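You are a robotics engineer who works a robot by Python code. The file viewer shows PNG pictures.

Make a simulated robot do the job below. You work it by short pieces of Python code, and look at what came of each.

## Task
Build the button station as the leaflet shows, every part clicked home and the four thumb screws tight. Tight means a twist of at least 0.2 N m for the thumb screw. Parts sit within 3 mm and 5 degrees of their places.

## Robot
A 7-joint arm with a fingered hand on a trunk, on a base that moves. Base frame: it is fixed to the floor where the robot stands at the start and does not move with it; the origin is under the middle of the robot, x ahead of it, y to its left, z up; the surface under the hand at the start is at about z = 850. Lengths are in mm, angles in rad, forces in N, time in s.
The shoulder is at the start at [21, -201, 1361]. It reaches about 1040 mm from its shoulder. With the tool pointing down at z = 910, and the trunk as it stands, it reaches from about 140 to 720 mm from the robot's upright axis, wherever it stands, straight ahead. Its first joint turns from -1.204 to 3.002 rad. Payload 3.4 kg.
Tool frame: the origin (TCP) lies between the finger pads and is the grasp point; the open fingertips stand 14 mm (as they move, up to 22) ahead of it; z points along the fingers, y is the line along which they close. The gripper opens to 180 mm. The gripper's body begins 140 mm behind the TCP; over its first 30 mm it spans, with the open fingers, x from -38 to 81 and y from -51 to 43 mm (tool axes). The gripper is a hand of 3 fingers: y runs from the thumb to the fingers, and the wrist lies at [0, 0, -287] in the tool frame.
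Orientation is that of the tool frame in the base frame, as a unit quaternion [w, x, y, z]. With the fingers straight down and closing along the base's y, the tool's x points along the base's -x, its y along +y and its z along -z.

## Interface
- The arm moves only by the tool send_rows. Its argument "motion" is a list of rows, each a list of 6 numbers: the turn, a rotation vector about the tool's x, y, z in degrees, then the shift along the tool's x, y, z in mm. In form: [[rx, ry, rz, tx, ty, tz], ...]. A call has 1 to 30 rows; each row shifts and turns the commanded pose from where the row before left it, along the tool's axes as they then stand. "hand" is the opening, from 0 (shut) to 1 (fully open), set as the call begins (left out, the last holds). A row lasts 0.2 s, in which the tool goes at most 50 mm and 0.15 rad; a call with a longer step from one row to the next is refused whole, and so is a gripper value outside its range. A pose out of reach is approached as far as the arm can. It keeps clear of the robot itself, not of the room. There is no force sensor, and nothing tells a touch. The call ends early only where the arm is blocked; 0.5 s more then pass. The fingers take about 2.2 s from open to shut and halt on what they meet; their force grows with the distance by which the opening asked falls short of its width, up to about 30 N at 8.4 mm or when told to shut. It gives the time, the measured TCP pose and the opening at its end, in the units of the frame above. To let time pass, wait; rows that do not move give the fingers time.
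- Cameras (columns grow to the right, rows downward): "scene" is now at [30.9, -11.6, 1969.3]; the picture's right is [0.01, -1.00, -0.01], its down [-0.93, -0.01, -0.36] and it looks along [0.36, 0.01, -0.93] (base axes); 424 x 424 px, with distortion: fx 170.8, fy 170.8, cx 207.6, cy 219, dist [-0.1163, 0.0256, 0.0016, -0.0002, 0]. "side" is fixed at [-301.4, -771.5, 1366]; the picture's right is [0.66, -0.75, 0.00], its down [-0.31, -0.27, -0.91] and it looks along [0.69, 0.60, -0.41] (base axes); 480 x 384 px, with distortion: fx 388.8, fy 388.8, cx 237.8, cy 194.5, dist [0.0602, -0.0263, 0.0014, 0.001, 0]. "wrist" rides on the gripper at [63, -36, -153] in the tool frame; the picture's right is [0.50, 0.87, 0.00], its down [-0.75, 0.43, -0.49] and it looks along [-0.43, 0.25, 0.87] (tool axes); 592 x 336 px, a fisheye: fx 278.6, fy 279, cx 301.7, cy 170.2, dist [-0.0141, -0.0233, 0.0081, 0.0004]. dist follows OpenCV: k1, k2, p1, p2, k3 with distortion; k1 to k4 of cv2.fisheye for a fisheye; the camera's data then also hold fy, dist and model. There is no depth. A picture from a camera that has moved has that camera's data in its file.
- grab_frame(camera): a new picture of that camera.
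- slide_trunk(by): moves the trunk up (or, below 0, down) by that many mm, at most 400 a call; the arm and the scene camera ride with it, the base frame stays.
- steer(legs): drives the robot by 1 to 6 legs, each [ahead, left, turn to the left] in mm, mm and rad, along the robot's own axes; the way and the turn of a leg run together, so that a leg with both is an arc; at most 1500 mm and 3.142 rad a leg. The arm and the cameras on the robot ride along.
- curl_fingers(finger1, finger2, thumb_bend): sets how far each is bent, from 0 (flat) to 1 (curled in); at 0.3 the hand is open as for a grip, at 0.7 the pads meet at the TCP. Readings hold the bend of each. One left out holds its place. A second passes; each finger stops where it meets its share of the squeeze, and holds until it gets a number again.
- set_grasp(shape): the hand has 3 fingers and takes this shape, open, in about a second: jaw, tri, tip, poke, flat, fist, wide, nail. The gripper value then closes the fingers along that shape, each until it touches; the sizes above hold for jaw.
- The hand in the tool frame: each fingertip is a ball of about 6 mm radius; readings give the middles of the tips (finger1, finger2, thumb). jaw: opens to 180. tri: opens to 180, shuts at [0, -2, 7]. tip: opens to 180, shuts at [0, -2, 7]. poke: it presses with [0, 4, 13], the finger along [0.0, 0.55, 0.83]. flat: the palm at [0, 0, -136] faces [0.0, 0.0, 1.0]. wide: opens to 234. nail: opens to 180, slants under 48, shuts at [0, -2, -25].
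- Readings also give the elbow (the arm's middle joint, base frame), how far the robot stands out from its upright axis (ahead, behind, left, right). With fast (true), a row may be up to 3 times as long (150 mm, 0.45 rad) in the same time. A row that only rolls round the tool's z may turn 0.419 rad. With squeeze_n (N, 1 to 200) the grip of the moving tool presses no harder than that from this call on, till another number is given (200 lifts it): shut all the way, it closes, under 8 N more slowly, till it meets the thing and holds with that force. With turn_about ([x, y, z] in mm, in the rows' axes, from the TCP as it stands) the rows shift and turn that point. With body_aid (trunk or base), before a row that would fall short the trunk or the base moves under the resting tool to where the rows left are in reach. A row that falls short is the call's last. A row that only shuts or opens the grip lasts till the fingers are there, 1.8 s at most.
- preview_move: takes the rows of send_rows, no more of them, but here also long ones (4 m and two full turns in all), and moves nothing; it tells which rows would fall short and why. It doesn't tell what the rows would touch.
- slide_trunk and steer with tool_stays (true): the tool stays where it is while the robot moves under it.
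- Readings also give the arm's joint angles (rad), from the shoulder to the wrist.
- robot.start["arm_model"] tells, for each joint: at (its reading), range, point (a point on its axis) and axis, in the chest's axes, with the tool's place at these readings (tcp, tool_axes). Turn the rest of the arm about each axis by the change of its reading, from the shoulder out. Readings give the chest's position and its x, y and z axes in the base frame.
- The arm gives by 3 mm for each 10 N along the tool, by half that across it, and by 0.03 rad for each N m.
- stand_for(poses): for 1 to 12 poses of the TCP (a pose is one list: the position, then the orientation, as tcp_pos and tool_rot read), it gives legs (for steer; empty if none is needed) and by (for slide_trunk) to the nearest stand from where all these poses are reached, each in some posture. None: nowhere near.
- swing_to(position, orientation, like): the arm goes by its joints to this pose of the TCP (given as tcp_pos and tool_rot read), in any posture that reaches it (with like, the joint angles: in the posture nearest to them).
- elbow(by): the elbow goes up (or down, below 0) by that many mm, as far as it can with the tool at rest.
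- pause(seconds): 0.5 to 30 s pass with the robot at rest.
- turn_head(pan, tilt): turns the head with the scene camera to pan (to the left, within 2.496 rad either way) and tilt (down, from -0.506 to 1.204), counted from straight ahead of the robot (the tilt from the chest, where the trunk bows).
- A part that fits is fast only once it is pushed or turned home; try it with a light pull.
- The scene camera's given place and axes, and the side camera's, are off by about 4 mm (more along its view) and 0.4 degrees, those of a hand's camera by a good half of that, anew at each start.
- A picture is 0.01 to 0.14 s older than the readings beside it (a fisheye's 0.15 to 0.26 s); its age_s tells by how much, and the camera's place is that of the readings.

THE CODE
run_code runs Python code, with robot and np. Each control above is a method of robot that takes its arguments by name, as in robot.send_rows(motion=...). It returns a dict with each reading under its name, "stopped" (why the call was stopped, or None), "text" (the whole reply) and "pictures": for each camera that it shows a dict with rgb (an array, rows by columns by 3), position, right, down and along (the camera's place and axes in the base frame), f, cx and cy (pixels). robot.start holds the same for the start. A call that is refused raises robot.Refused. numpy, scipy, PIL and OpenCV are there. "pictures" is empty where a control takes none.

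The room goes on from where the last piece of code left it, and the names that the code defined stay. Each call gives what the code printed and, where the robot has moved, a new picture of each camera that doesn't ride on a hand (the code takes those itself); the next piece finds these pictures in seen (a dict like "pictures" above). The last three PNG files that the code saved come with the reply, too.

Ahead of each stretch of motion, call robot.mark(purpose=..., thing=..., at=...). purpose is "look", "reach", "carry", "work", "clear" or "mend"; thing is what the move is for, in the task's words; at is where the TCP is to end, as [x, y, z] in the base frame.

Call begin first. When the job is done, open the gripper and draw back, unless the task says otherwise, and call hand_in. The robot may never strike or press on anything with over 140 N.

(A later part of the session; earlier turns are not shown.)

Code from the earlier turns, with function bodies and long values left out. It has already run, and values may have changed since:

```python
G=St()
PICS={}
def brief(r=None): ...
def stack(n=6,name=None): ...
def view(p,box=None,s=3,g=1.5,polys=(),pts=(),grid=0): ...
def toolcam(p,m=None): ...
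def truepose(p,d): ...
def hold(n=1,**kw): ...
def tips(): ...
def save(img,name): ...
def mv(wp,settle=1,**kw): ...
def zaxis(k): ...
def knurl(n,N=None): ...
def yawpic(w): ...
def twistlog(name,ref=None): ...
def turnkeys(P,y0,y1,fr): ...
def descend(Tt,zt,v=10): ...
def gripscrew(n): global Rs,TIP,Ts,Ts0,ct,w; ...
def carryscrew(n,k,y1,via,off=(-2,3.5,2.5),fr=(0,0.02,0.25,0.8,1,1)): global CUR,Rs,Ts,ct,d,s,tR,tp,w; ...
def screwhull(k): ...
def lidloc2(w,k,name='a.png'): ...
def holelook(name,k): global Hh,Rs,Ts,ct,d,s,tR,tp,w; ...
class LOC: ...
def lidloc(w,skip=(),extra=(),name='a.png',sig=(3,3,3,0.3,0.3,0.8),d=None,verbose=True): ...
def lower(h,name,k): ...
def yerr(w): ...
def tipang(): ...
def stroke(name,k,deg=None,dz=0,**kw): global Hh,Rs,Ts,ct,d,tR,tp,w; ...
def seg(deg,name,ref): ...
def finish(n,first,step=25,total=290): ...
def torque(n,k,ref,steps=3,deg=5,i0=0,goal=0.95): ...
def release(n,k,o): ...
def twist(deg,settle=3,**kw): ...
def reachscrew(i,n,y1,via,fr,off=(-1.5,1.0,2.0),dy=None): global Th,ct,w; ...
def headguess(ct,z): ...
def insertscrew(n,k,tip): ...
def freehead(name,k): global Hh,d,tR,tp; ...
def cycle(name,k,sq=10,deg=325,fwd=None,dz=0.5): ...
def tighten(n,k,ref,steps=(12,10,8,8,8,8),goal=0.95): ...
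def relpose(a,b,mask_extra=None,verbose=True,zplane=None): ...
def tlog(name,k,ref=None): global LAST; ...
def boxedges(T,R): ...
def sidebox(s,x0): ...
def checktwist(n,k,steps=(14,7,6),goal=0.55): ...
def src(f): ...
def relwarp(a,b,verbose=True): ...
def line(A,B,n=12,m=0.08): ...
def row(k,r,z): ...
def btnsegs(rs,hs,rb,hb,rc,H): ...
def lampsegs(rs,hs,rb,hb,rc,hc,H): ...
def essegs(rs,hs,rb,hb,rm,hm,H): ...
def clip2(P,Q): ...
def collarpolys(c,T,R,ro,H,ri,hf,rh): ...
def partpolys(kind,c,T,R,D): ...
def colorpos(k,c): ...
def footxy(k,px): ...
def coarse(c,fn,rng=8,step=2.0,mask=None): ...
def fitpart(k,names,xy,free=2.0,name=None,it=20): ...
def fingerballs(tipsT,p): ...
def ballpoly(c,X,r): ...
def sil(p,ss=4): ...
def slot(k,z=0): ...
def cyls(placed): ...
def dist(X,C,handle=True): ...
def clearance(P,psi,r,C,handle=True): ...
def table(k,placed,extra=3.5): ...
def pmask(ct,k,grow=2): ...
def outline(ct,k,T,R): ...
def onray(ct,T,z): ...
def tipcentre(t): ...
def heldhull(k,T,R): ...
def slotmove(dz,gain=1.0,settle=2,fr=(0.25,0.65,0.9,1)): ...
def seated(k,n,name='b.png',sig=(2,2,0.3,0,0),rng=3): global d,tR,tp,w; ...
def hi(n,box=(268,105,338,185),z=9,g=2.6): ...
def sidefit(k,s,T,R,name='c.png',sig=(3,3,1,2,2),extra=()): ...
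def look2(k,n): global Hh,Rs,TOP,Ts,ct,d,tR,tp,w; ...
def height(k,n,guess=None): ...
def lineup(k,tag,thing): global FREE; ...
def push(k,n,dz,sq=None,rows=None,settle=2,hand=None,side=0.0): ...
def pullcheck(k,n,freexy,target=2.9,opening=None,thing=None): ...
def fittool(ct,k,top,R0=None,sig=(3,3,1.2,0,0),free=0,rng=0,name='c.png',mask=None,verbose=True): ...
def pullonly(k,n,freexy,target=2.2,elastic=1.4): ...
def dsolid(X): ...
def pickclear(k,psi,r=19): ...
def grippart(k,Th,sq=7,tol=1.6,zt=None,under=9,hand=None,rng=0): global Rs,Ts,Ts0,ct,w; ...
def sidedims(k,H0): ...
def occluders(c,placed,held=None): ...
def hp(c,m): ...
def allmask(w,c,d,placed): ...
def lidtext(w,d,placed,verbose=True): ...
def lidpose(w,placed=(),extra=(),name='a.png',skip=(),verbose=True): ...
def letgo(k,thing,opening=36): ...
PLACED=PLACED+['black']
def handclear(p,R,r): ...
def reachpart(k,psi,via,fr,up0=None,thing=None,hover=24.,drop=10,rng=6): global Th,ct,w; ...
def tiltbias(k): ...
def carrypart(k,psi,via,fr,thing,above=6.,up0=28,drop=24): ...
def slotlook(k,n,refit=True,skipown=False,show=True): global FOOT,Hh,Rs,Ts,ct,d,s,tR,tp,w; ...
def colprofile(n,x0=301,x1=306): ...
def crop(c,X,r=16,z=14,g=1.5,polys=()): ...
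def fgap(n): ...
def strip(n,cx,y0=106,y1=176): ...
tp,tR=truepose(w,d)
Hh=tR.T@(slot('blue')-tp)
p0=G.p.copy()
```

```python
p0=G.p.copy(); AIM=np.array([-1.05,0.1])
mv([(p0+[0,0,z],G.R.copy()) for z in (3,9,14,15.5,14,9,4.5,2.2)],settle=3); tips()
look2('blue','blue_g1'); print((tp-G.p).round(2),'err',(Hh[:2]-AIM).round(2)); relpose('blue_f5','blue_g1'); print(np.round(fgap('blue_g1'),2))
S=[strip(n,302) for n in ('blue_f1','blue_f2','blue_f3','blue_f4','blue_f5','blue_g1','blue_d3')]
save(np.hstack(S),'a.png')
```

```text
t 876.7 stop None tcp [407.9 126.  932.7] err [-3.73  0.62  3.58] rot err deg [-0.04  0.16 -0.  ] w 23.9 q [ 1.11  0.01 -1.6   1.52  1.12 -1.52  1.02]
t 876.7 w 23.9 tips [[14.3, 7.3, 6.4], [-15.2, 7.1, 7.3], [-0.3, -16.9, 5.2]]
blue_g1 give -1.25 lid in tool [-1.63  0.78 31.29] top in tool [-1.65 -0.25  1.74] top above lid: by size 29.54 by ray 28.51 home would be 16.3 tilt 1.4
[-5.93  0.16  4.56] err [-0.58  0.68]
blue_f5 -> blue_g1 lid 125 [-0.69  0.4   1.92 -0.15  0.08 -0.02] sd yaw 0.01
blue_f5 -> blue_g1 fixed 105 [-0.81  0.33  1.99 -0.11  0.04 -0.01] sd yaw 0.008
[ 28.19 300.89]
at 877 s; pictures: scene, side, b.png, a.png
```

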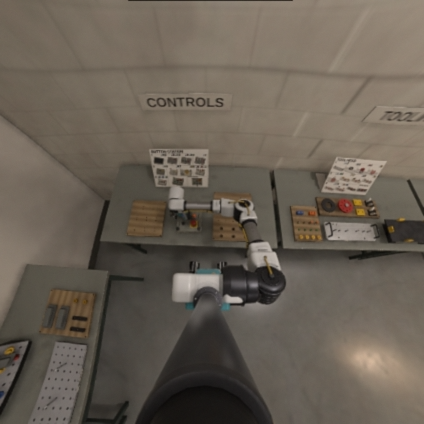

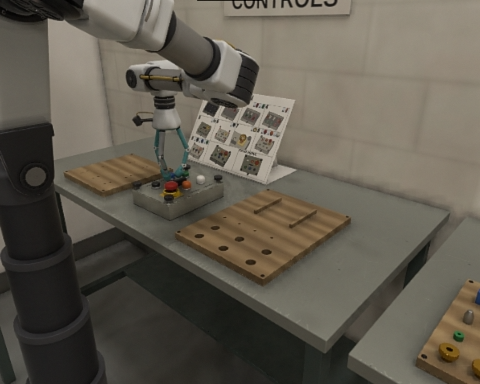

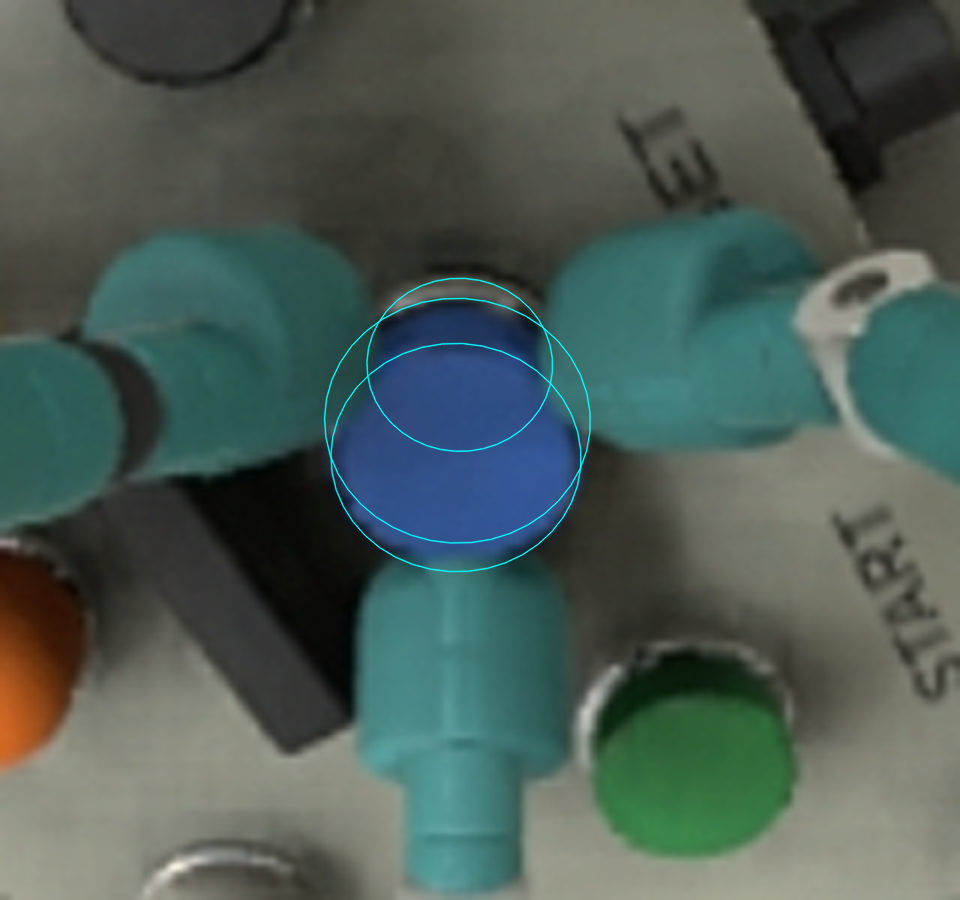

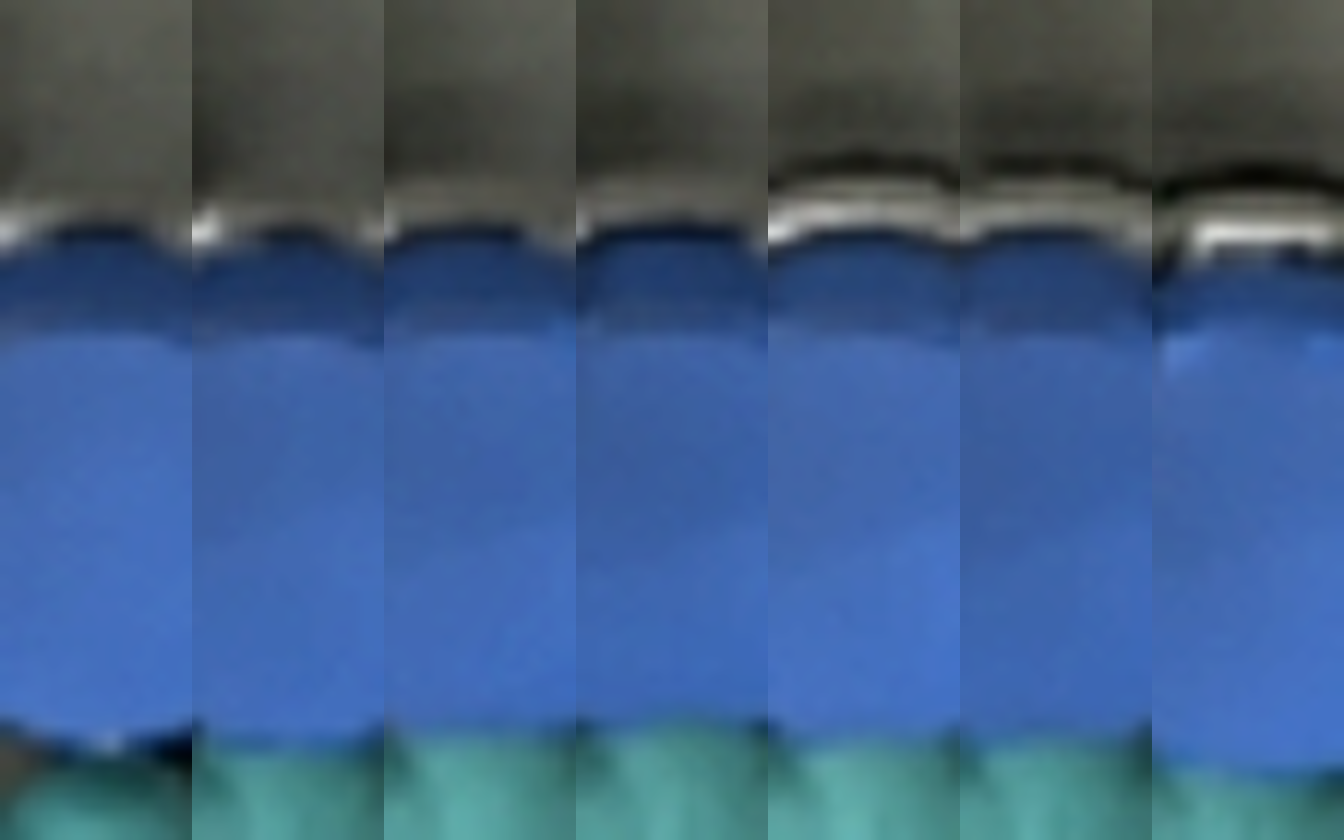

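```python
AIM=np.array([-1.25,-0.2]); e=(Hh[:2]-AIM)*0.75; p0=G.p+G.R@np.r_[e,0]
mv([(p0-[0,0,0.2],G.R.copy()),(p0-[0,0,0.4],G.R.copy())],settle=3); tips()
look2('blue','blue_g2'); print((tp-G.p).round(2),'err',(Hh[:2]-AIM).round(2)); relpose('blue_g1','blue_g2'); print(np.round(fgap('blue_g2'),2))
```

```text
t 877.8 stop None tcp [409.  126.6 932.4] err [-3.41  1.1   3.68] rot err deg [-0.04  0.16 -0.  ] w 23.9 q [ 1.11  0.01 -1.6   1.52  1.12 -1.52  1.01]
t 877.8 w 23.9 tips [[14.3, 7.3, 6.4], [-15.2, 7.1, 7.3], [-0.3, -16.9, 5.2]]
blue_g2 give -0.85 lid in tool [-1.23 -0.18 31.3 ] top in tool [-1.67 -0.25  1.88] top above lid: by size 29.41 by ray 30.15 home would be 16.3 tilt 1.3
[-5.72  0.18  4.97] err [0.02 0.02]
blue_g1 -> blue_g2 lid 124 [ 1.03  0.09  0.13  0.03  0.06 -0.02] sd yaw 0.011
blue_g1 -> blue_g2 fixed 106 [ 1.    0.17  0.04  0.01 -0.02 -0.01] sd yaw 0.007
[ 27.58 301.04]
at 878 s; pictures: scene, side, b.png
```

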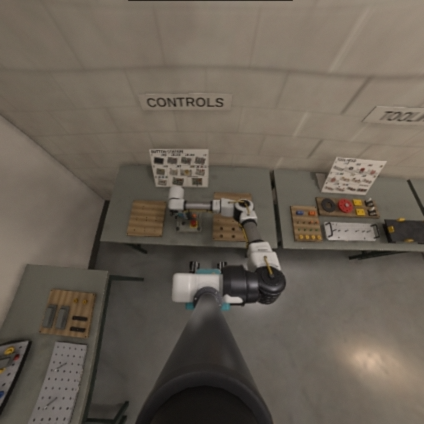

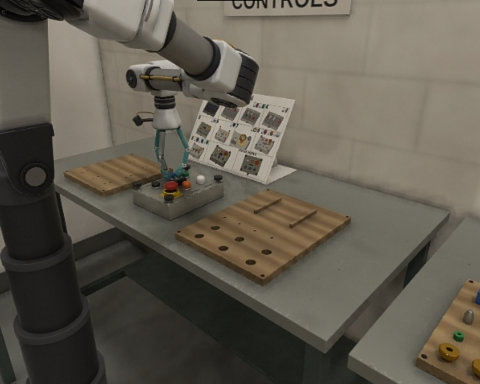

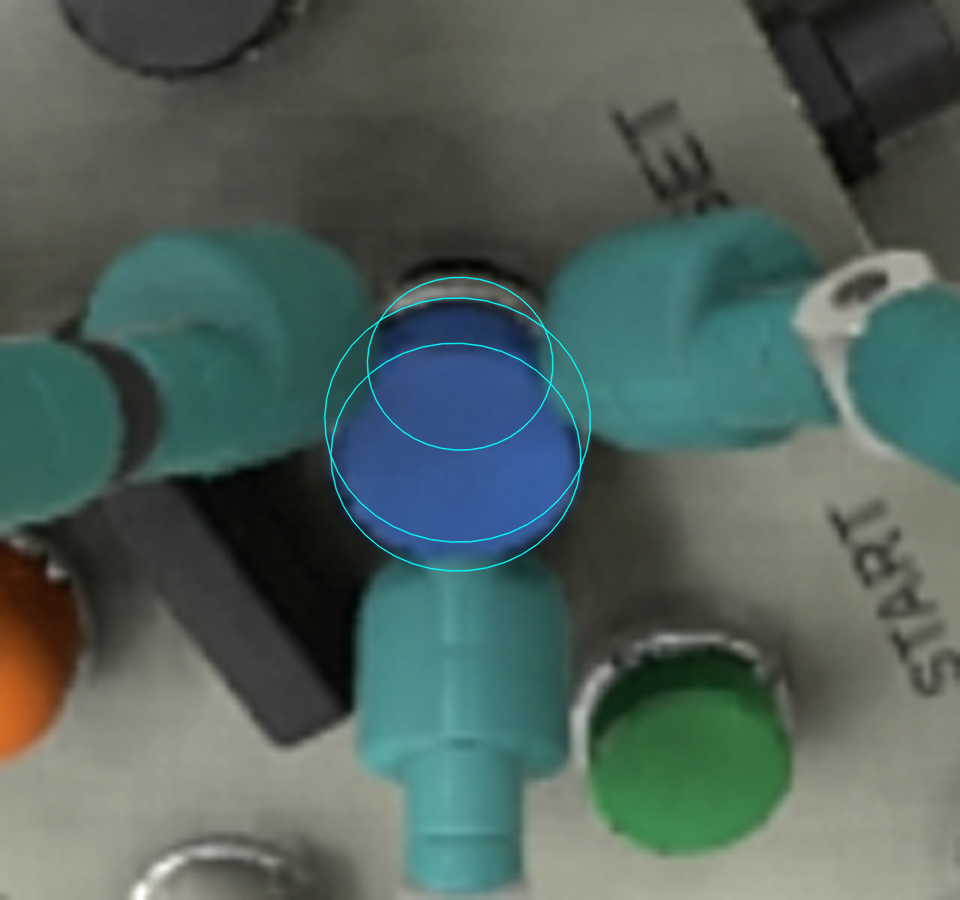

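```python
robot.mark(purpose='work',thing='blue button',at=[round(float(a)) for a in slot('blue',19)])
FREE=5.0; p0=G.p.copy(); dz=7.3
mv([(p0-[0,0,dz*f],G.R.copy()) for f in (0.15,0.4,0.7,1)],settle=3); tips()
look2('blue','blue_g3'); print((tp-G.p).round(2),'err',(Hh[:2]-AIM).round(2)); relpose('blue_g2','blue_g3'); print(np.round(fgap('blue_g3'),2))
```

```text
t 879.3 stop None tcp [410.7 126.3 926.5] err [-1.71  0.8   5.08] rot err deg [-0.04  0.16 -0.  ] w 24.9 q [ 1.11  0.01 -1.61  1.51  1.11 -1.51  1.01]
t 879.3 w 24.9 tips [[13.1, 6.8, 6.0], [-13.4, 8.4, 5.5], [-0.3, -16.9, 5.2]]
blue_g3 give 1.86 lid in tool [-0.96 -0.41 25.88] top in tool [-1.51 -0.29  1.34] top above lid: by size 24.55 by ray 25.67 home would be 16.3 tilt 1.6
[-5.4   0.02  6.86] err [ 0.29 -0.21]
blue_g2 -> blue_g3 lid 121 [ 0.31 -0.17 -5.65  0.06 -0.14 -0.01] sd yaw 0.012
blue_g2 -> blue_g3 fixed 97 [ 0.43 -0.06 -5.59  0.04  0.02 -0.01] sd yaw 0.009
[ 27.25 301.12]
at 879 s; pictures: scene, side, b.png
```

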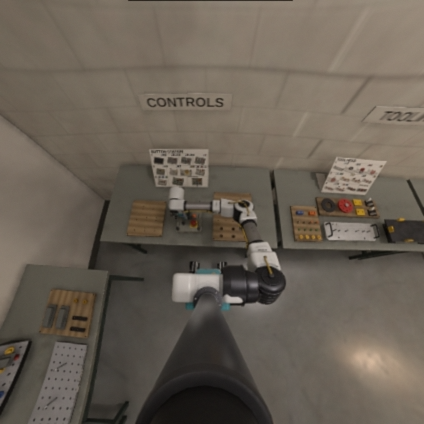

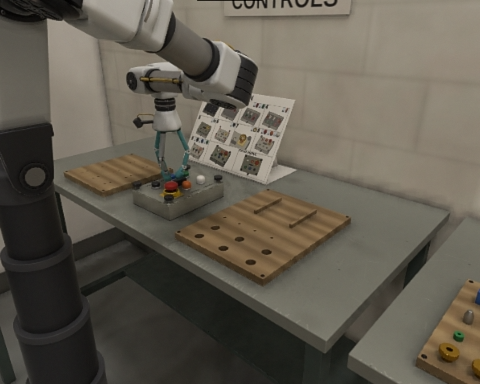

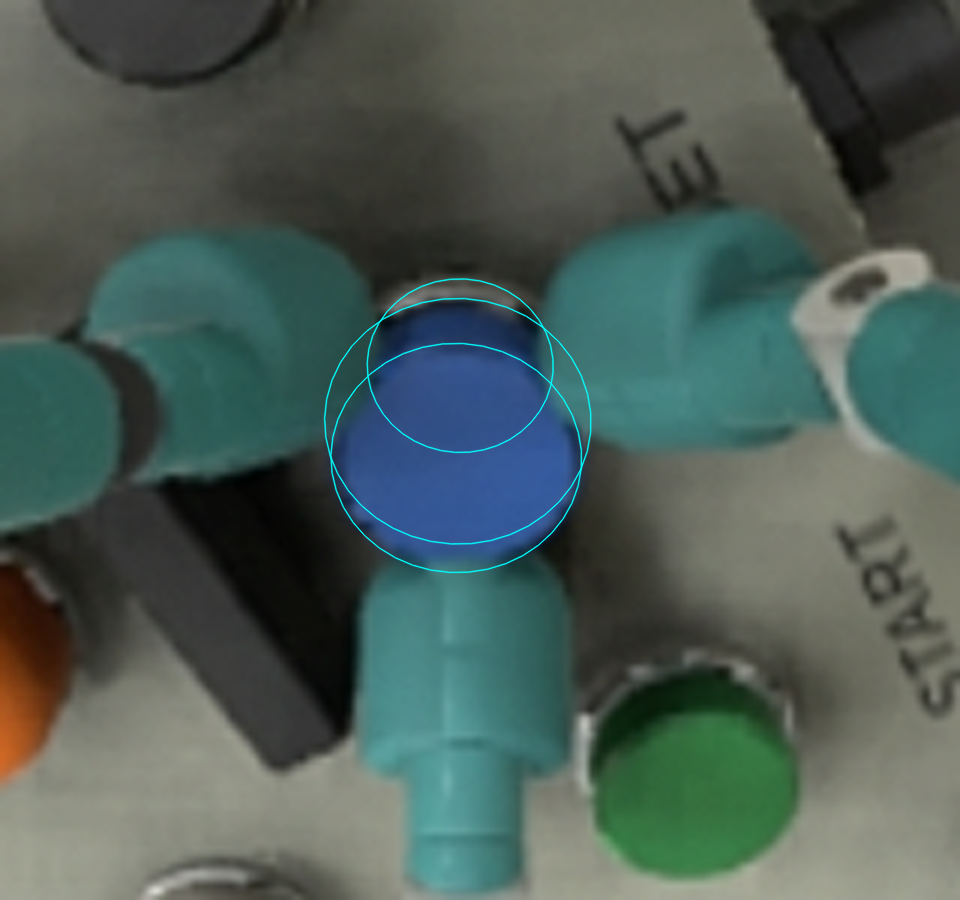

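```python
def pstage(n,dz,prev,sq=None):
    p0=G.p.copy(); kw={} if sq is None else dict(squeeze_n=sq); m=max(2,int(np.ceil(abs(dz)/2.4)))
    mv([(p0-[0,0,dz*(i+1)/m],G.R.copy()) for i in range(m)],settle=3,**kw); tips()
    look2('blue',n); print((tp-G.p).round(2),'err',(Hh[:2]-AIM).round(2)); relpose(prev,n); print(np.round(fgap(n),2)); height('blue',n,Hh[2]-2.4)
pstage('blue_g4',8.5,'blue_g3',sq=20)
```

```text
t 880.8 stop None tcp [409.4 126.9 922. ] err [-3.01  1.4   9.08] rot err deg [-0.1   0.06  0.1 ] w 25.1 q [ 1.12  0.   -1.62  1.5   1.12 -1.49  1.01]
t 880.8 w 25.1 tips [[13.1, 6.8, 6.0], [-13.4, 8.4, 5.5], [-0.3, -16.9, 5.2]]
blue_g4 give 6.05 lid in tool [-1.44 -0.64 21.58] top in tool [-1.78 -0.27  1.01] top above lid: by size 20.56 by ray 21.55 home would be 16.3 tilt 2.8
[-5.46  0.53 11.05] err [-0.19 -0.44]
blue_g3 -> blue_g4 lid 116 [-0.07  0.5  -4.7   0.02 -0.21  0.06] sd yaw 0.013
blue_g3 -> blue_g4 fixed 106 [-0.02  0.53 -4.47  0.02 -0.06  0.04] sd yaw 0.009
[ 26.69 300.56]
blue_g4 top above lid 22.27 sideways -0.21 lid in tool z 21.58
at 881 s; pictures: scene, side, b.png
```

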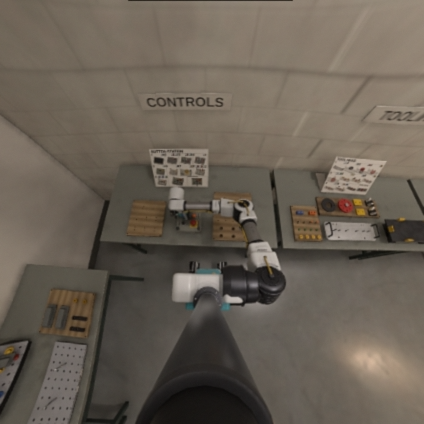

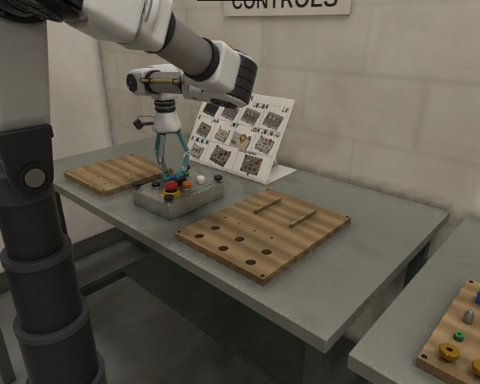

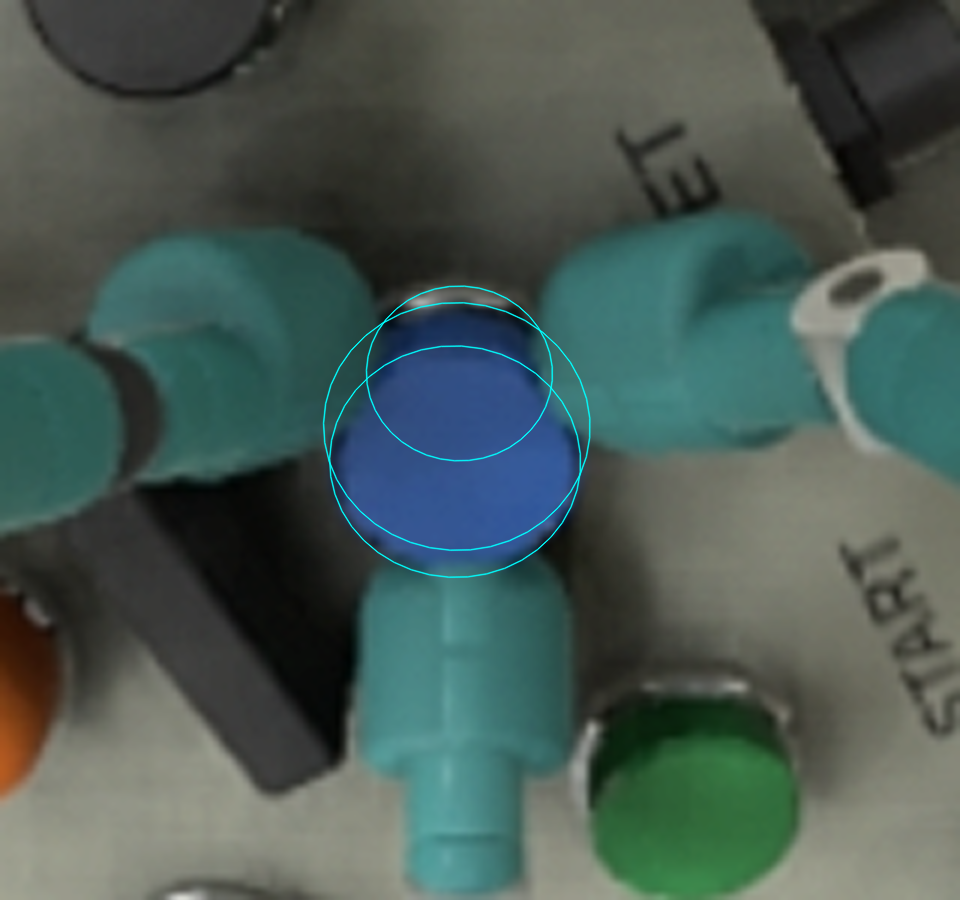

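```python
pstage('blue_g5',4.0,'blue_g4')
```

```text
t 881.9 stop None tcp [409.5 127.  918.1] err [-2.91  1.5   9.18] rot err deg [-0.1   0.06  0.1 ] w 25.1 q [ 1.11 -0.   -1.63  1.49  1.12 -1.49  1.  ]
t 881.9 w 25.1 tips [[13.1, 6.8, 6.0], [-13.4, 8.4, 5.5], [-0.3, -16.9, 5.2]]
blue_g5 give 6.05 lid in tool [-1.48 -0.59 17.58] top in tool [-1.75 -0.28  2.04] top above lid: by size 15.54 by ray 16.35 home would be 16.3 tilt 4.7
[-5.53  0.53 11.05] err [-0.23 -0.39]
blue_g4 -> blue_g5 lid 129 [-0.03 -0.02 -4.02  0.02  0.    0.06] sd yaw 0.011
blue_g4 -> blue_g5 fixed 108 [-0.    0.08 -4.12 -0.03  0.05  0.02] sd yaw 0.009
[ 26.7 300.6]
blue_g5 top above lid 16.19 sideways -0.43 lid in tool z 17.58
at 882 s; pictures: scene, side, b.png
```

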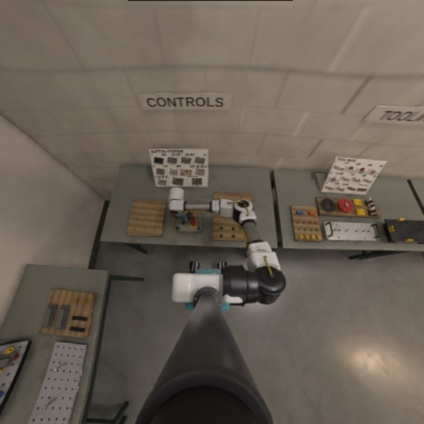

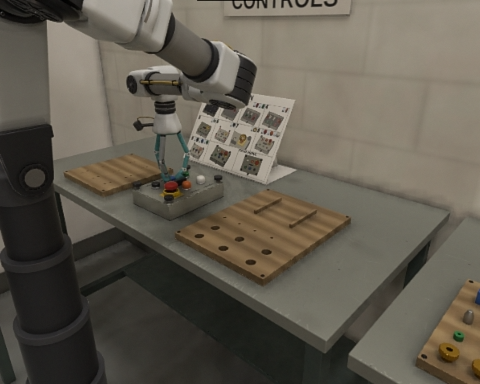

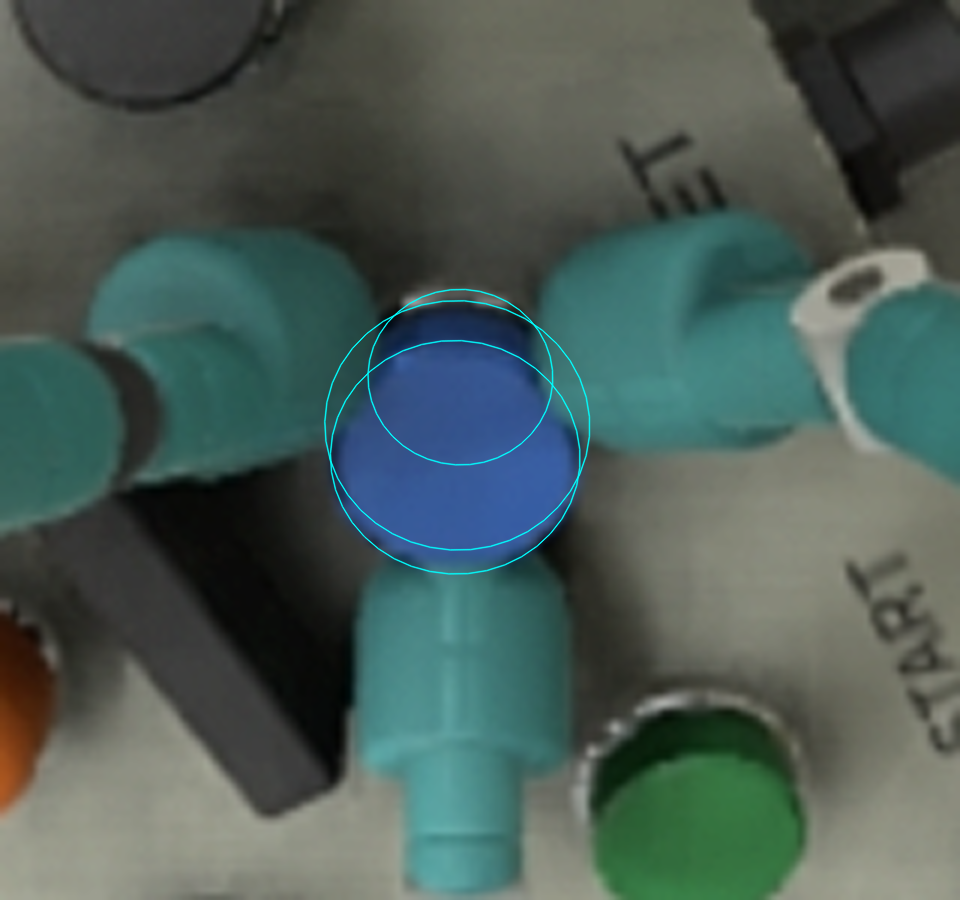

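```python
pstage('blue_g6',4.0,'blue_g5')
```

```text
t 883.0 stop None tcp [410.7 126.2 917.2] err [-1.71  0.7  12.28] rot err deg [0.  0.  0.1] w 26.5 q [ 1.11 -0.   -1.63  1.49  1.11 -1.49  1.  ]
t 883.0 w 26.5 tips [[13.3, 7.3, 5.6], [-13.4, 8.4, 5.5], [-0.3, -16.9, 5.2]]
blue_g6 give 9.21 lid in tool [-1.55 -0.6  16.74] top in tool [-1.67 -0.46  0.82] top above lid: by size 15.91 by ray 16.29 home would be 16.3 tilt 5.5
[-5.58  0.58 14.21] err [-0.3 -0.4]
blue_g5 -> blue_g6 lid 118 [-0.01  0.02 -0.82  0.1  -0.05  0.03] sd yaw 0.01
blue_g5 -> blue_g6 fixed 103 [-0.02  0.04 -0.87  0.07 -0.07  0.03] sd yaw 0.007
[ 27.03 300.14]
blue_g6 top above lid 16.37 sideways -0.32 lid in tool z 16.74
at 883 s; pictures: scene, side, b.png
```

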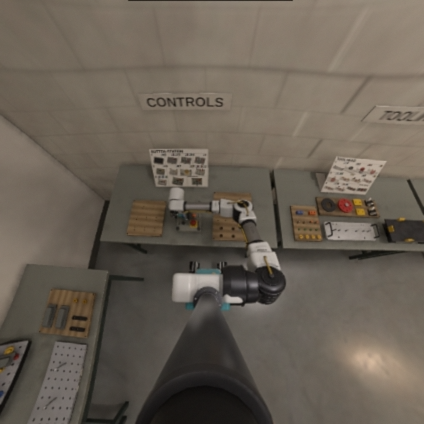

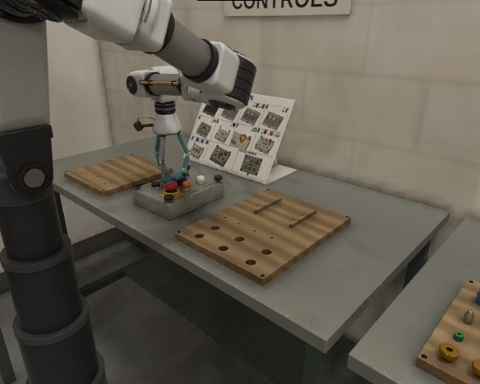

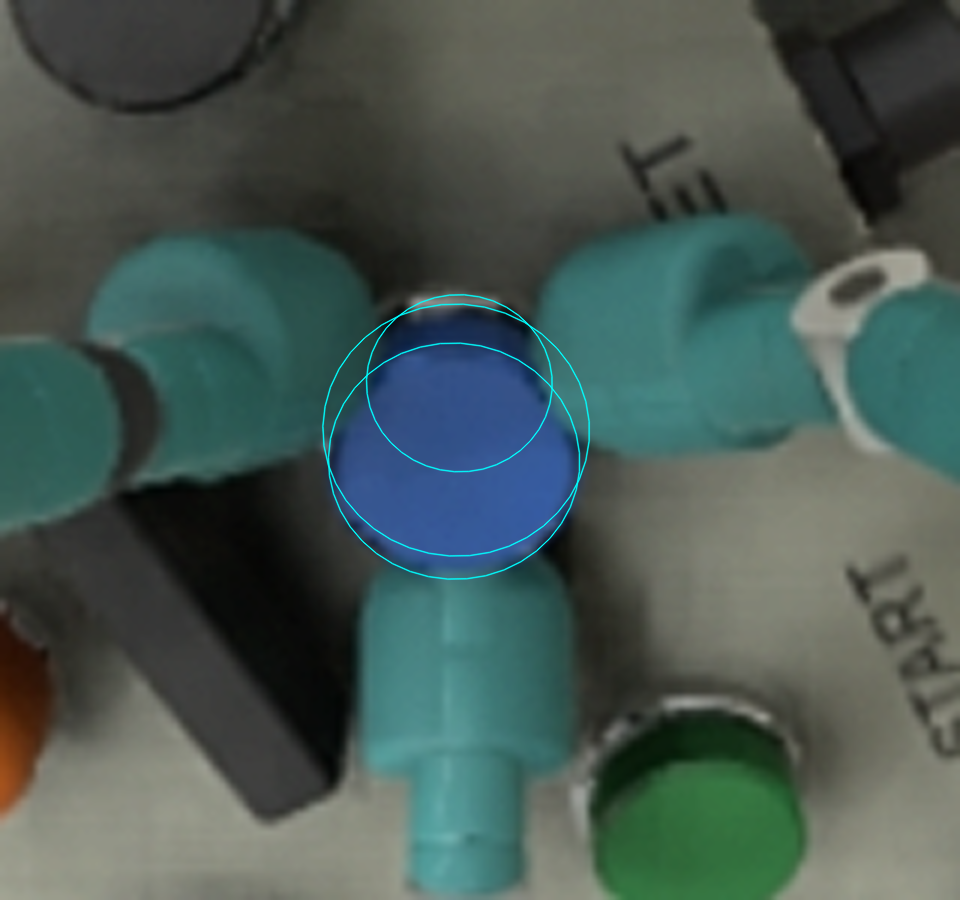

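```python
print(list(PICS.keys())[:190])
for r in G.log:
    if r['time_s']<200: print(r['time_s'],r['tcp_pos'],r['gripper_width'])
```

```text
['way1', 'leafA', 'leafB', 'w2_hover', 'W0', 'side', 'w2_pre', 'w2_pre2', 'w2_pre3', 'w2_m1', 'w2_m2', 'w2_m3', 'w2_m4', 'w2_m5', 'w2_m6', 'w2_m7', 'w2_m8', 'w2_m9', 'w2_m10', 'w2_m11', 's_m11', 'w2_m12', 'w2_m13', 'w2_m14', 'w2_r1', 'w2_r2', 'w2_r3', 'w2_r4', 'w2_b1', 'w2_b2', 'w2_b3', 'w2_b4', 'w2_b5', 'w2_b6', 'w2_b7', 'w2_b8', 'w2_b9', 'w2_b10', 'w2_b11', 'w2_b12', 'w2_b13', 'w2_b14', 'w2_b15', 'w2_b16', 'now', 'w1_hover', 'w1_pre', 'w1_grip', 'w1_c1', 'w1_c2', 'w1_c3', 'w1_c4', 'w1_rel', 'w1_press', 'w1_seat', 't0', 't1', 't2', 't3', 't4', 't5', 'p1', 'p2', 'r1_hover', 'r1_grip', 'r1_c1', 'r1_c2', 'r1_c3', 'r1_c4', 'r1_c5', 'r1_c6', 'r1_c7', 'r1_c8', 'r1_c9', 'r1_c10', 'r1_c11', 'w1_d0', 'w1_d1', 'w1_d2', 'w1_d3', 'w1_d4', 'w1_d5', 'w1_d6', 'w1_e0', 'w1_e1', 'w1_e2', 'w1_e3', 'w1_e4', 'w1_f', 'w1_f0', 'w1_g', 'w1_h0', 'w1_i0', 'w1_j', 'w1_k0', 'w1_k1', 'w1_l', 'w1_m', 'w1_n', 'w1_o', 'p3', 'p4', 'p5', 'g2_hover', 'g2_grip', 'g2_c1', 'g2_c2', 'g2_c3', 'g2_c4', 'g2_c5', 'pp', 'g2_after', 'g1_hover', 'g1_grip', 'g1_c1', 'g1_c2', 'g1_c3', 'g1_c4', 'g1_c5', 'g1_d1', 'g1_d2', 'g1_d3', 'r2_hover', 'r2_grip', 'r2_lift', 'r2_c1', 'r2_c2', 'r2_c3', 'r2_c4', 'pp3', 'o1_hover', 'o1_pre', 'o1_grip', 'o1_c1', 'o1_c2', 'o1_c3', 'o1_c4', 'o1_c5', 'o1_c6', 'o1_rel', 'o1_p', 'o1_done', 'o2_hover', 'o2_pre', 'o2_grip', 'o2_up', 'o2_c0', 'o2_c1', 'o2_c2', 'o2_c3', 'o2_c4', 'o2_c5', 'o2_p', 'o2_done', 'lid_hover', 'lid_grip', 'lid_grip2', 'lid_up', 'side_lidup', 'lid_c1', 'side_lidc1', 'lid_c2', 'side_lidc2', 'lid_c3', 'side_lid_c3', 'lid_c4', 'side_lid_c4', 'side_lid24', 's1_hover', 'side_s1_hover', 's1_pre', 'side_s1_pre', 's1_pre2', 's1_grip',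 'side_s1_grip', 's1_c1', 'side_s1_c1', 's1_c2', 'side_s1_c2', 's1_c3', 'side_s1_c3', 's1_c4', 'side_s1_c4', 's1_t1', 'side_s1_t1', 's1_t2', 'side_s1_t2', 's1_t2b', 'side_s1_t2b', 's1_r1']
2.6 [457.6, -336.7, 1146.4] 179.5
5.4 [686.4, 71.4, 1096.2] 179.5
7.9 [675.9, 297.6, 1042.9] 179.5
10.8 [351.9, 259.5, 966.7] 70.8
12.0 [338.3, 257.0, 902.8] 39.5
12.5 [338.1, 256.9, 902.8] 39.9
13.7 [386.0, 246.4, 945.5] 68.8
14.9 [392.7, 255.5, 939.6] 48.3
16.3 [392.4, 255.6, 939.4] 126.7
17.8 [395.3, 267.4, 903.0] 144.7
19.2 [395.2, 267.4, 903.1] 47.1
21.0 [395.2, 267.4, 903.1] 38.8
22.4 [395.2, 267.4, 903.1] 69.9
30.8 [396.9, 266.7, 904.3] 71.0
33.2 [395.9, 266.4, 887.0] 71.0
34.5 [393.5, 269.3, 861.3] 71.0
35.6 [394.0, 268.5, 862.1] 70.9
36.2 [394.0, 268.5, 861.8] 69.9
37.9 [395.7, 264.4, 899.9] 69.8
42.7 [378.1, 409.6, 912.8] 69.4
44.3 [380.2, 411.0, 895.3] 69.3
44.9 [378.7, 408.9, 893.0] 69.3
46.1 [379.8, 408.6, 892.9] 70.7
47.3 [380.8, 405.7, 934.3] 70.7
50.9 [393.9, 411.2, 945.9] 33.7
52.2 [392.2, 410.6, 909.3] 33.7
53.3 [393.8, 408.9, 891.4] 33.7
54.8 [393.7, 408.8, 891.3] 25.1
56.4 [392.4, 410.8, 935.8] 21.8
60.7 [461.3, 85.6, 894.9] 18.4
62.6 [457.3, 83.7, 884.3] 19.7
63.8 [458.5, 83.7, 885.3] 19.5
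65.6 [457.1, 85.6, 888.0] 16.4
69.0 [457.9, 88.5, 887.7] 17.0
70.7 [459.1, 87.7, 882.3] 17.0
71.7 [458.4, 88.4, 880.9] 17.2
72.9 [460.5, 89.2, 877.2] 17.9
74.3 [459.9, 88.4, 878.9] 18.0
75.3 [458.7, 87.5, 878.8] 17.1
76.6 [454.7, 87.4, 879.4] 18.2
78.0 [445.1, 85.3, 877.4] 25.2
79.3 [445.4, 87.6, 878.5] 32.0
80.8 [441.4, 85.0, 919.9] 33.0
83.6 [460.6, 69.6, 925.8] 0.2
83.9 [460.7, 69.7, 925.8] 0.2
85.4 [461.6, 66.4, 899.7] 0.0
86.2 [461.8, 66.7, 899.4] 0.4
86.8 [461.9, 66.7, 899.2] 0.8
87.9 [460.9, 64.7, 909.8] 0.0
89.0 [460.8, 64.9, 909.8] 33.3
90.4 [458.9, 73.1, 883.7] 33.3
91.5 [458.8, 73.3, 883.6] 22.9
92.5 [458.7, 72.7, 886.8] 22.2
93.7 [460.2, 72.1, 893.6] 21.6
95.2 [460.3, 71.9, 893.4] 31.4
96.3 [459.7, 69.1, 915.9] 32.1
98.1 [459.8, 69.2, 916.0] 0.0
99.1 [460.2, 68.9, 904.9] 0.0
100.0 [460.4, 69.2, 904.5] 0.0
100.7 [461.6, 68.6, 903.0] 0.0
101.6 [460.9, 72.3, 901.5] 0.0
102.4 [461.5, 71.7, 899.2] 0.0
103.1 [461.7, 71.2, 898.7] 0.0
104.2 [462.1, 69.5, 898.0] 0.7
104.9 [462.2, 69.3, 897.8] 0.0
106.3 [459.9, 68.7, 910.9] 0.0
107.3 [459.8, 68.9, 910.8] 33.1
108.8 [460.5, 73.1, 880.1] 32.9
109.8 [460.1, 73.6, 880.3] 24.3
110.8 [460.5, 72.9, 882.5] 24.9
111.7 [459.7, 74.1, 885.9] 24.1
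112.5 [459.0, 72.8, 889.3] 24.3
113.7 [459.3, 73.0, 890.1] 33.0
119.5 [302.1, 688.6, 923.6] 33.2
120.7 [294.8, 687.9, 897.6] 33.2
122.0 [294.5, 689.8, 881.0] 33.2
123.0 [294.0, 689.8, 880.6] 25.0
129.1 [401.8, 68.8, 898.5] 26.2
130.1 [403.0, 72.3, 888.2] 26.1
131.0 [401.7, 72.8, 885.6] 26.6
131.8 [403.7, 72.3, 882.7] 27.1
132.6 [402.0, 73.0, 878.7] 31.2
134.1 [402.8, 63.6, 916.5] 33.2
136.9 [401.6, 65.0, 899.2] 0.3
138.1 [402.8, 64.1, 904.9] 0.3
140.1 [401.1, 69.3, 883.5] 33.3
141.2 [400.2, 69.0, 883.0] 27.4
142.1 [401.8, 69.3, 886.8] 26.9
143.5 [402.1, 70.0, 894.8] 24.5
145.3 [459.4, 73.4, 880.9] 33.0
146.4 [459.3, 73.6, 880.5] 24.1
147.5 [459.4, 73.2, 888.0] 24.1
148.9 [459.5, 71.7, 890.9] 33.9
149.9 [460.6, 72.3, 914.8] 34.4
153.3 [460.2, 71.2, 898.4] 2.6
156.0 [401.9, 67.9, 899.2] 3.3
157.2 [401.8, 66.8, 911.5] 0.0
162.1 [516.4, 727.2, 907.4] 31.8
163.4 [515.0, 728.1, 879.0] 31.8
164.2 [515.1, 728.1, 878.9] 23.8
169.7 [343.7, 67.9, 893.6] 23.5
170.9 [346.7, 68.3, 887.3] 23.7
171.8 [345.3, 68.6, 885.8] 24.3
173.4 [345.8, 67.8, 887.4] 24.3
174.7 [346.7, 68.5, 883.8] 23.6
175.6 [345.5, 68.5, 877.8] 23.6
176.5 [344.7, 68.7, 878.1] 24.1
177.6 [345.3, 68.9, 878.3] 23.2
178.7 [345.0, 68.3, 881.9] 22.9
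179.4 [346.0, 69.0, 880.0] 23.9
180.0 [346.0, 69.0, 879.8] 23.5
181.5 [345.7, 68.6, 883.1] 22.9
182.8 [344.9, 68.5, 884.1] 33.9
184.5 [402.2, 70.4, 879.8] 33.9
185.5 [402.4, 70.3, 879.4] 26.2
186.7 [402.3, 72.3, 885.5] 24.5
187.7 [403.5, 71.2, 881.9] 26.5
188.2 [403.4, 71.7, 881.4] 26.7
189.3 [402.4, 72.0, 884.8] 26.1
190.2 [402.7, 70.3, 886.5] 24.8
191.1 [402.4, 74.2, 892.2] 24.8
192.2 [400.8, 73.8, 896.6] 24.7
193.3 [402.2, 73.7, 890.1] 25.2
194.2 [401.9, 73.0, 889.0] 25.4
195.1 [403.6, 74.7, 887.4] 26.6
195.9 [402.4, 73.4, 886.7] 25.3
196.7 [402.8, 73.5, 884.5] 25.4
197.6 [401.4, 75.4, 879.9] 26.5
198.4 [401.5, 75.5, 879.0] 26.1
199.1 [402.3, 76.9, 879.8] 26.6
at 883 s; pictures: none, as the robot has not moved
```

```python
for r in G.log:
    if 199<r['time_s']<345: print(r['time_s'],r['tcp_pos'],r['gripper_width'],np.round(np.hypot(*np.array(r['fingertips'])[:,:2].T).mean(),1))
```

```text
199.1 [402.3, 76.9, 879.8] 26.6 14.8
200.0 [401.7, 74.6, 877.3] 25.9 15.2
200.8 [401.3, 75.0, 877.4] 26.2 15.1
201.7 [401.4, 74.1, 877.0] 26.3 14.6
203.3 [401.7, 74.8, 879.1] 24.9 14.7
204.6 [402.1, 74.1, 881.0] 23.7 15.3
206.0 [402.3, 73.7, 888.0] 22.9 15.4
207.3 [400.6, 76.3, 887.6] 24.1 16.1
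208.8 [402.9, 73.3, 884.7] 24.8 15.3
209.7 [403.7, 74.5, 882.1] 17.6 17.9
210.2 [403.7, 74.6, 882.2] 17.9 17.9
211.6 [404.2, 74.1, 882.2] 15.6 17.6
212.8 [403.3, 73.4, 878.4] 15.0 17.3
213.5 [403.3, 73.3, 881.1] 15.1 17.3
214.7 [402.7, 73.2, 878.7] 33.8 22.0
216.0 [401.6, 65.3, 915.8] 32.0 23.1
219.3 [404.7, 65.7, 899.3] 0.2 4.3
221.7 [345.8, 60.5, 895.0] 0.2 11.6
222.8 [343.0, 62.9, 912.4] 0.2 10.8
223.8 [343.0, 62.4, 912.2] 33.2 22.9
228.5 [623.8, 498.5, 909.5] 33.4 22.9
229.9 [622.1, 499.6, 878.4] 33.4 22.9
230.7 [622.1, 499.4, 878.1] 25.1 17.6
234.2 [453.5, 133.3, 892.2] 25.7 17.1
235.3 [454.9, 133.9, 887.6] 25.5 17.1
236.9 [456.8, 134.8, 880.1] 25.3 16.7
237.8 [457.4, 133.4, 876.6] 26.3 16.6
238.7 [455.9, 135.0, 879.5] 25.1 16.9
240.1 [454.8, 135.2, 880.6] 32.5 22.6
241.3 [455.4, 141.0, 916.9] 32.5 22.7
243.8 [456.8, 142.6, 895.1] 10.5 7.3
245.0 [454.4, 141.8, 913.5] 3.9 8.1
248.6 [357.7, 679.3, 909.4] 32.9 22.5
250.2 [352.4, 679.3, 876.9] 32.9 22.5
251.3 [352.4, 679.1, 876.8] 25.4 17.2
255.4 [396.9, 131.6, 894.9] 25.4 16.6
256.5 [401.2, 128.5, 888.6] 25.8 16.7
258.2 [398.7, 130.9, 875.8] 26.6 16.8
259.3 [398.9, 127.6, 876.8] 24.4 16.2
260.2 [398.0, 129.5, 885.2] 24.2 16.2
261.4 [400.1, 128.2, 886.8] 23.9 16.2
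263.4 [398.9, 126.2, 871.9] 26.6 14.8
264.9 [399.4, 128.2, 875.1] 23.9 15.4
266.3 [398.7, 131.2, 876.6] 33.1 22.4
267.7 [399.0, 137.1, 919.0] 34.8 22.6
270.9 [399.1, 138.5, 895.7] 10.5 7.1
272.0 [398.0, 136.1, 913.2] 4.3 8.5
277.4 [681.5, 579.4, 910.9] 31.4 22.2
278.6 [677.6, 577.5, 879.8] 31.4 22.2
279.6 [677.6, 577.3, 879.6] 23.6 16.2
281.1 [676.9, 575.4, 942.8] 23.6 16.4
286.7 [338.7, 123.6, 894.0] 23.2 16.2
287.8 [342.8, 124.9, 889.1] 23.2 16.2
289.5 [340.4, 123.7, 879.9] 23.9 16.0
290.6 [340.2, 123.8, 881.6] 23.1 16.7
292.3 [340.2, 123.0, 884.4] 35.0 22.7
293.6 [341.8, 133.9, 916.3] 32.4 22.8
296.3 [340.6, 132.6, 895.7] 11.0 7.4
297.5 [341.9, 131.4, 914.8] 3.9 8.5
300.2 [640.8, 323.4, 913.9] 43.6 28.7
301.5 [641.4, 324.9, 887.4] 43.6 28.7
302.5 [641.3, 324.9, 887.5] 27.3 24.4
307.0 [498.3, 104.7, 904.5] 27.9 24.4
308.1 [499.8, 107.4, 896.9] 27.9 24.4
309.2 [499.3, 106.6, 895.8] 27.6 24.4
310.3 [498.9, 107.7, 887.2] 27.5 24.3
311.2 [499.7, 107.7, 884.6] 27.6 24.3
312.1 [498.4, 107.6, 886.4] 27.6 24.5
313.1 [498.2, 107.8, 887.0] 34.7 28.1
314.3 [495.2, 106.9, 911.1] 34.7 28.1
315.2 [494.9, 107.0, 910.9] 22.1 18.5
316.7 [494.9, 109.5, 904.1] 21.1 17.8
317.7 [495.4, 107.2, 912.0] 22.1 17.5
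318.6 [494.2, 106.7, 921.0] 44.2 28.6
322.1 [499.6, 236.1, 950.1] 44.2 28.6
323.8 [560.2, 225.5, 951.6] 44.2 28.6
329.4 [753.2, 441.6, 916.2] 44.2 28.6
330.5 [752.7, 438.7, 886.9] 44.2 28.6
331.5 [752.4, 438.6, 887.3] 28.3 24.4
336.0 [380.8, 512.0, 957.3] 29.4 24.9
338.4 [305.6, 104.4, 956.7] 29.4 24.9
339.9 [302.1, 95.5, 900.7] 29.4 24.9
341.4 [302.9, 93.2, 898.7] 29.4 24.9
342.6 [302.4, 94.5, 894.4] 29.1 24.7
343.7 [302.5, 94.4, 887.8] 28.7 24.2
344.6 [302.4, 93.4, 888.9] 29.5 24.8
at 883 s; pictures: none, as the robot has not moved
```

```python
FREE=5.0
h=pullonly('blue','blue_g',np.array([-5.6,0.2]),target=2.9,elastic=1.2)
relpose('blue_g6','blue_g_pull')
```

```text
offset now [-5.58  0.58 14.21] side shift [0.01 0.23 0.  ]
t 884.5 stop None tcp [409.3 126.6 918.9] err [-3.12  0.88  1.47] rot err deg [-0.2   0.11 -0.  ] w 25.5 q [ 1.11  0.   -1.62  1.51  1.12 -1.5   1.01]
t 884.5 w 25.5 tips [[12.8, 7.0, 6.1], [-13.7, 9.4, 6.1], [0.1, -16.1, 6.2]]
fits differ [-3.1 -0.4 11.3  0.1 -3.1  0.2] [-3.9  2.1  9.7 -2.9 -4.1  0.7]
blue_g_pull give 6.33 lid in tool [-1.46 -0.5  26.57] top in tool [-1.06 -0.35  1.34] top above lid: by size 25.23 by ray 24.65 home would be 16.3 tilt 5.7
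blue_g_pull top above lid 18.03 sideways -0.11 lid in tool z 18.73
offset [-7.51  1.57 11.33]
blue_g6 -> blue_g_pull lid 125 [-0.28 -0.26  2.17 -0.18  0.25 -0.15] sd yaw 0.011
blue_g6 -> blue_g_pull fixed 103 [-0.34 -0.3   2.11 -0.15  0.2  -0.13] sd yaw 0.007
at 885 s; pictures: scene, side, b.png
```

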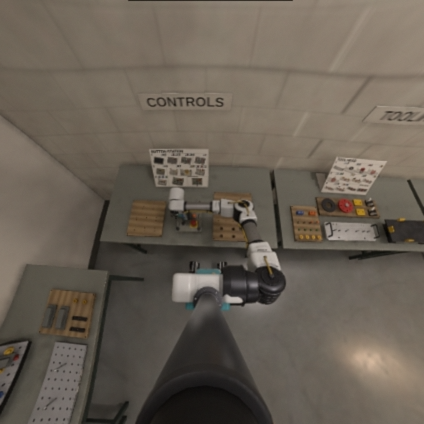

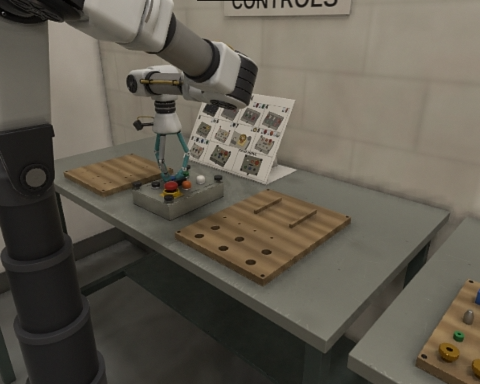

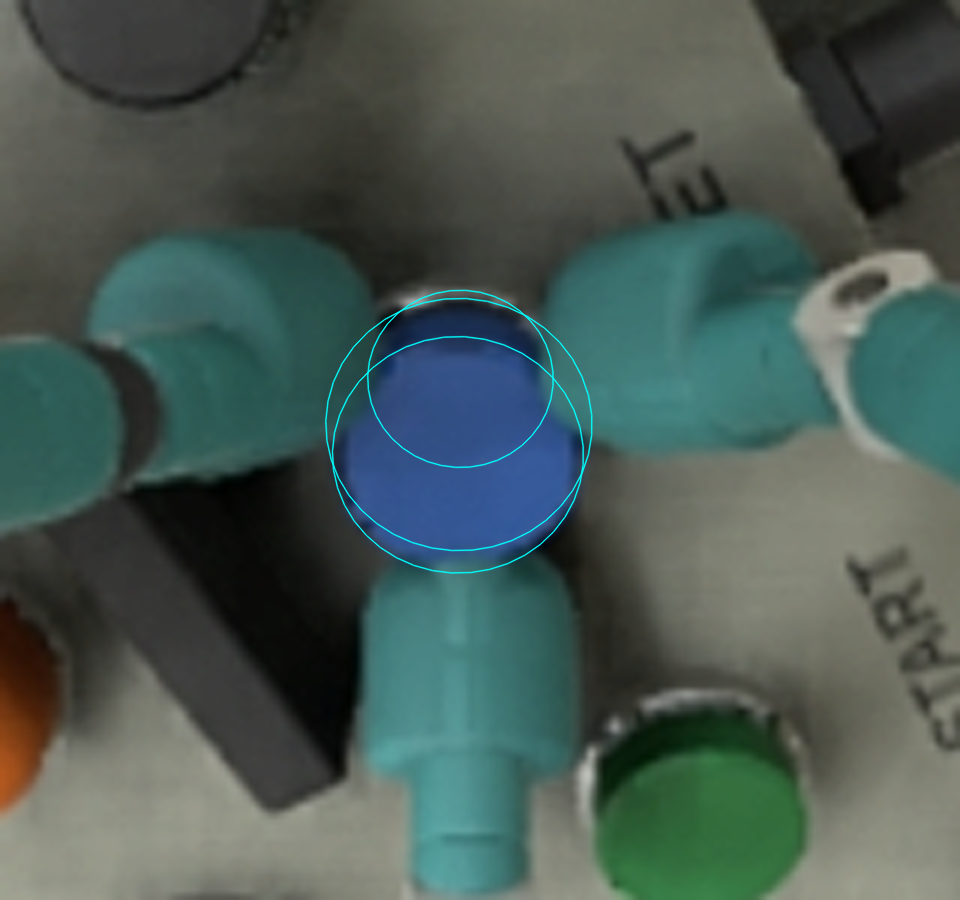

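```python
LOC.off=np.array([-5.7,0.2,4.5]); 
robot.mark(purpose='clear',thing='blue button',at=[round(float(a)) for a in slot('blue',120)])
hold(2,hand=31.4/180); brief(); w=stack(6,'blue_g_rel'); relpose('blue_g_pull','blue_g_rel'); relpose('blue_f1','blue_g_rel')
if 'blue' not in PLACED: PLACED.append('blue')
print(LOC.rot)
d=lidpose(w,PLACED,name=None); tp,tR=truepose(w,d); print((tp-G.p).round(2))
for n in ('blue_g_rel','blue_f1'):
    for kk in ('blue','green'): print(kk,end=' '); height(kk,n,17)
save(np.hstack([np.array(view(toolcam(PICS[n]),(255,100,375,230),s=6,g=1.8)) for n in ('blue_f1','blue_g_rel')]),'a.png')
```

```text
t 885.5 stop None tcp [409.4 126.4 920.9] err [-3.02  0.68  3.47] rot err deg [-0.1   0.06 -0.  ] w 29.5 q [ 1.11  0.   -1.62  1.51  1.12 -1.5   1.01]
blue_g_pull -> blue_g_rel lid 134 [ 0.28 -0.04  1.42  0.02 -0.09  0.01] sd yaw 0.009
blue_g_pull -> blue_g_rel fixed 108 [ 0.27 -0.05  1.47  0.07 -0.08  0.01] sd yaw 0.007
blue_f1 -> blue_g_rel lid 134 [ 0.8   0.05 -0.36  0.11  0.11 -0.03] sd yaw 0.01
blue_f1 -> blue_g_rel fixed 109 [ 0.82  0.05 -0.58  0.11  0.05 -0.04] sd yaw 0.006
[0.1 0.1 0.4]
text fit n 3617 corr 0.95
[-5.59  0.04  5.18]
blue blue_g_rel top above lid 18.04 sideways -0.2 lid in tool z 20.21
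green blue_g_rel top above lid 16.49 sideways -0.4 lid in tool z 20.03
blue blue_f1 top above lid 17.3 sideways -0.08 lid in tool z 20.55
green blue_f1 top above lid 16.34 sideways -0.36 lid in tool z 20.52
at 886 s; pictures: scene, side, a.png
```

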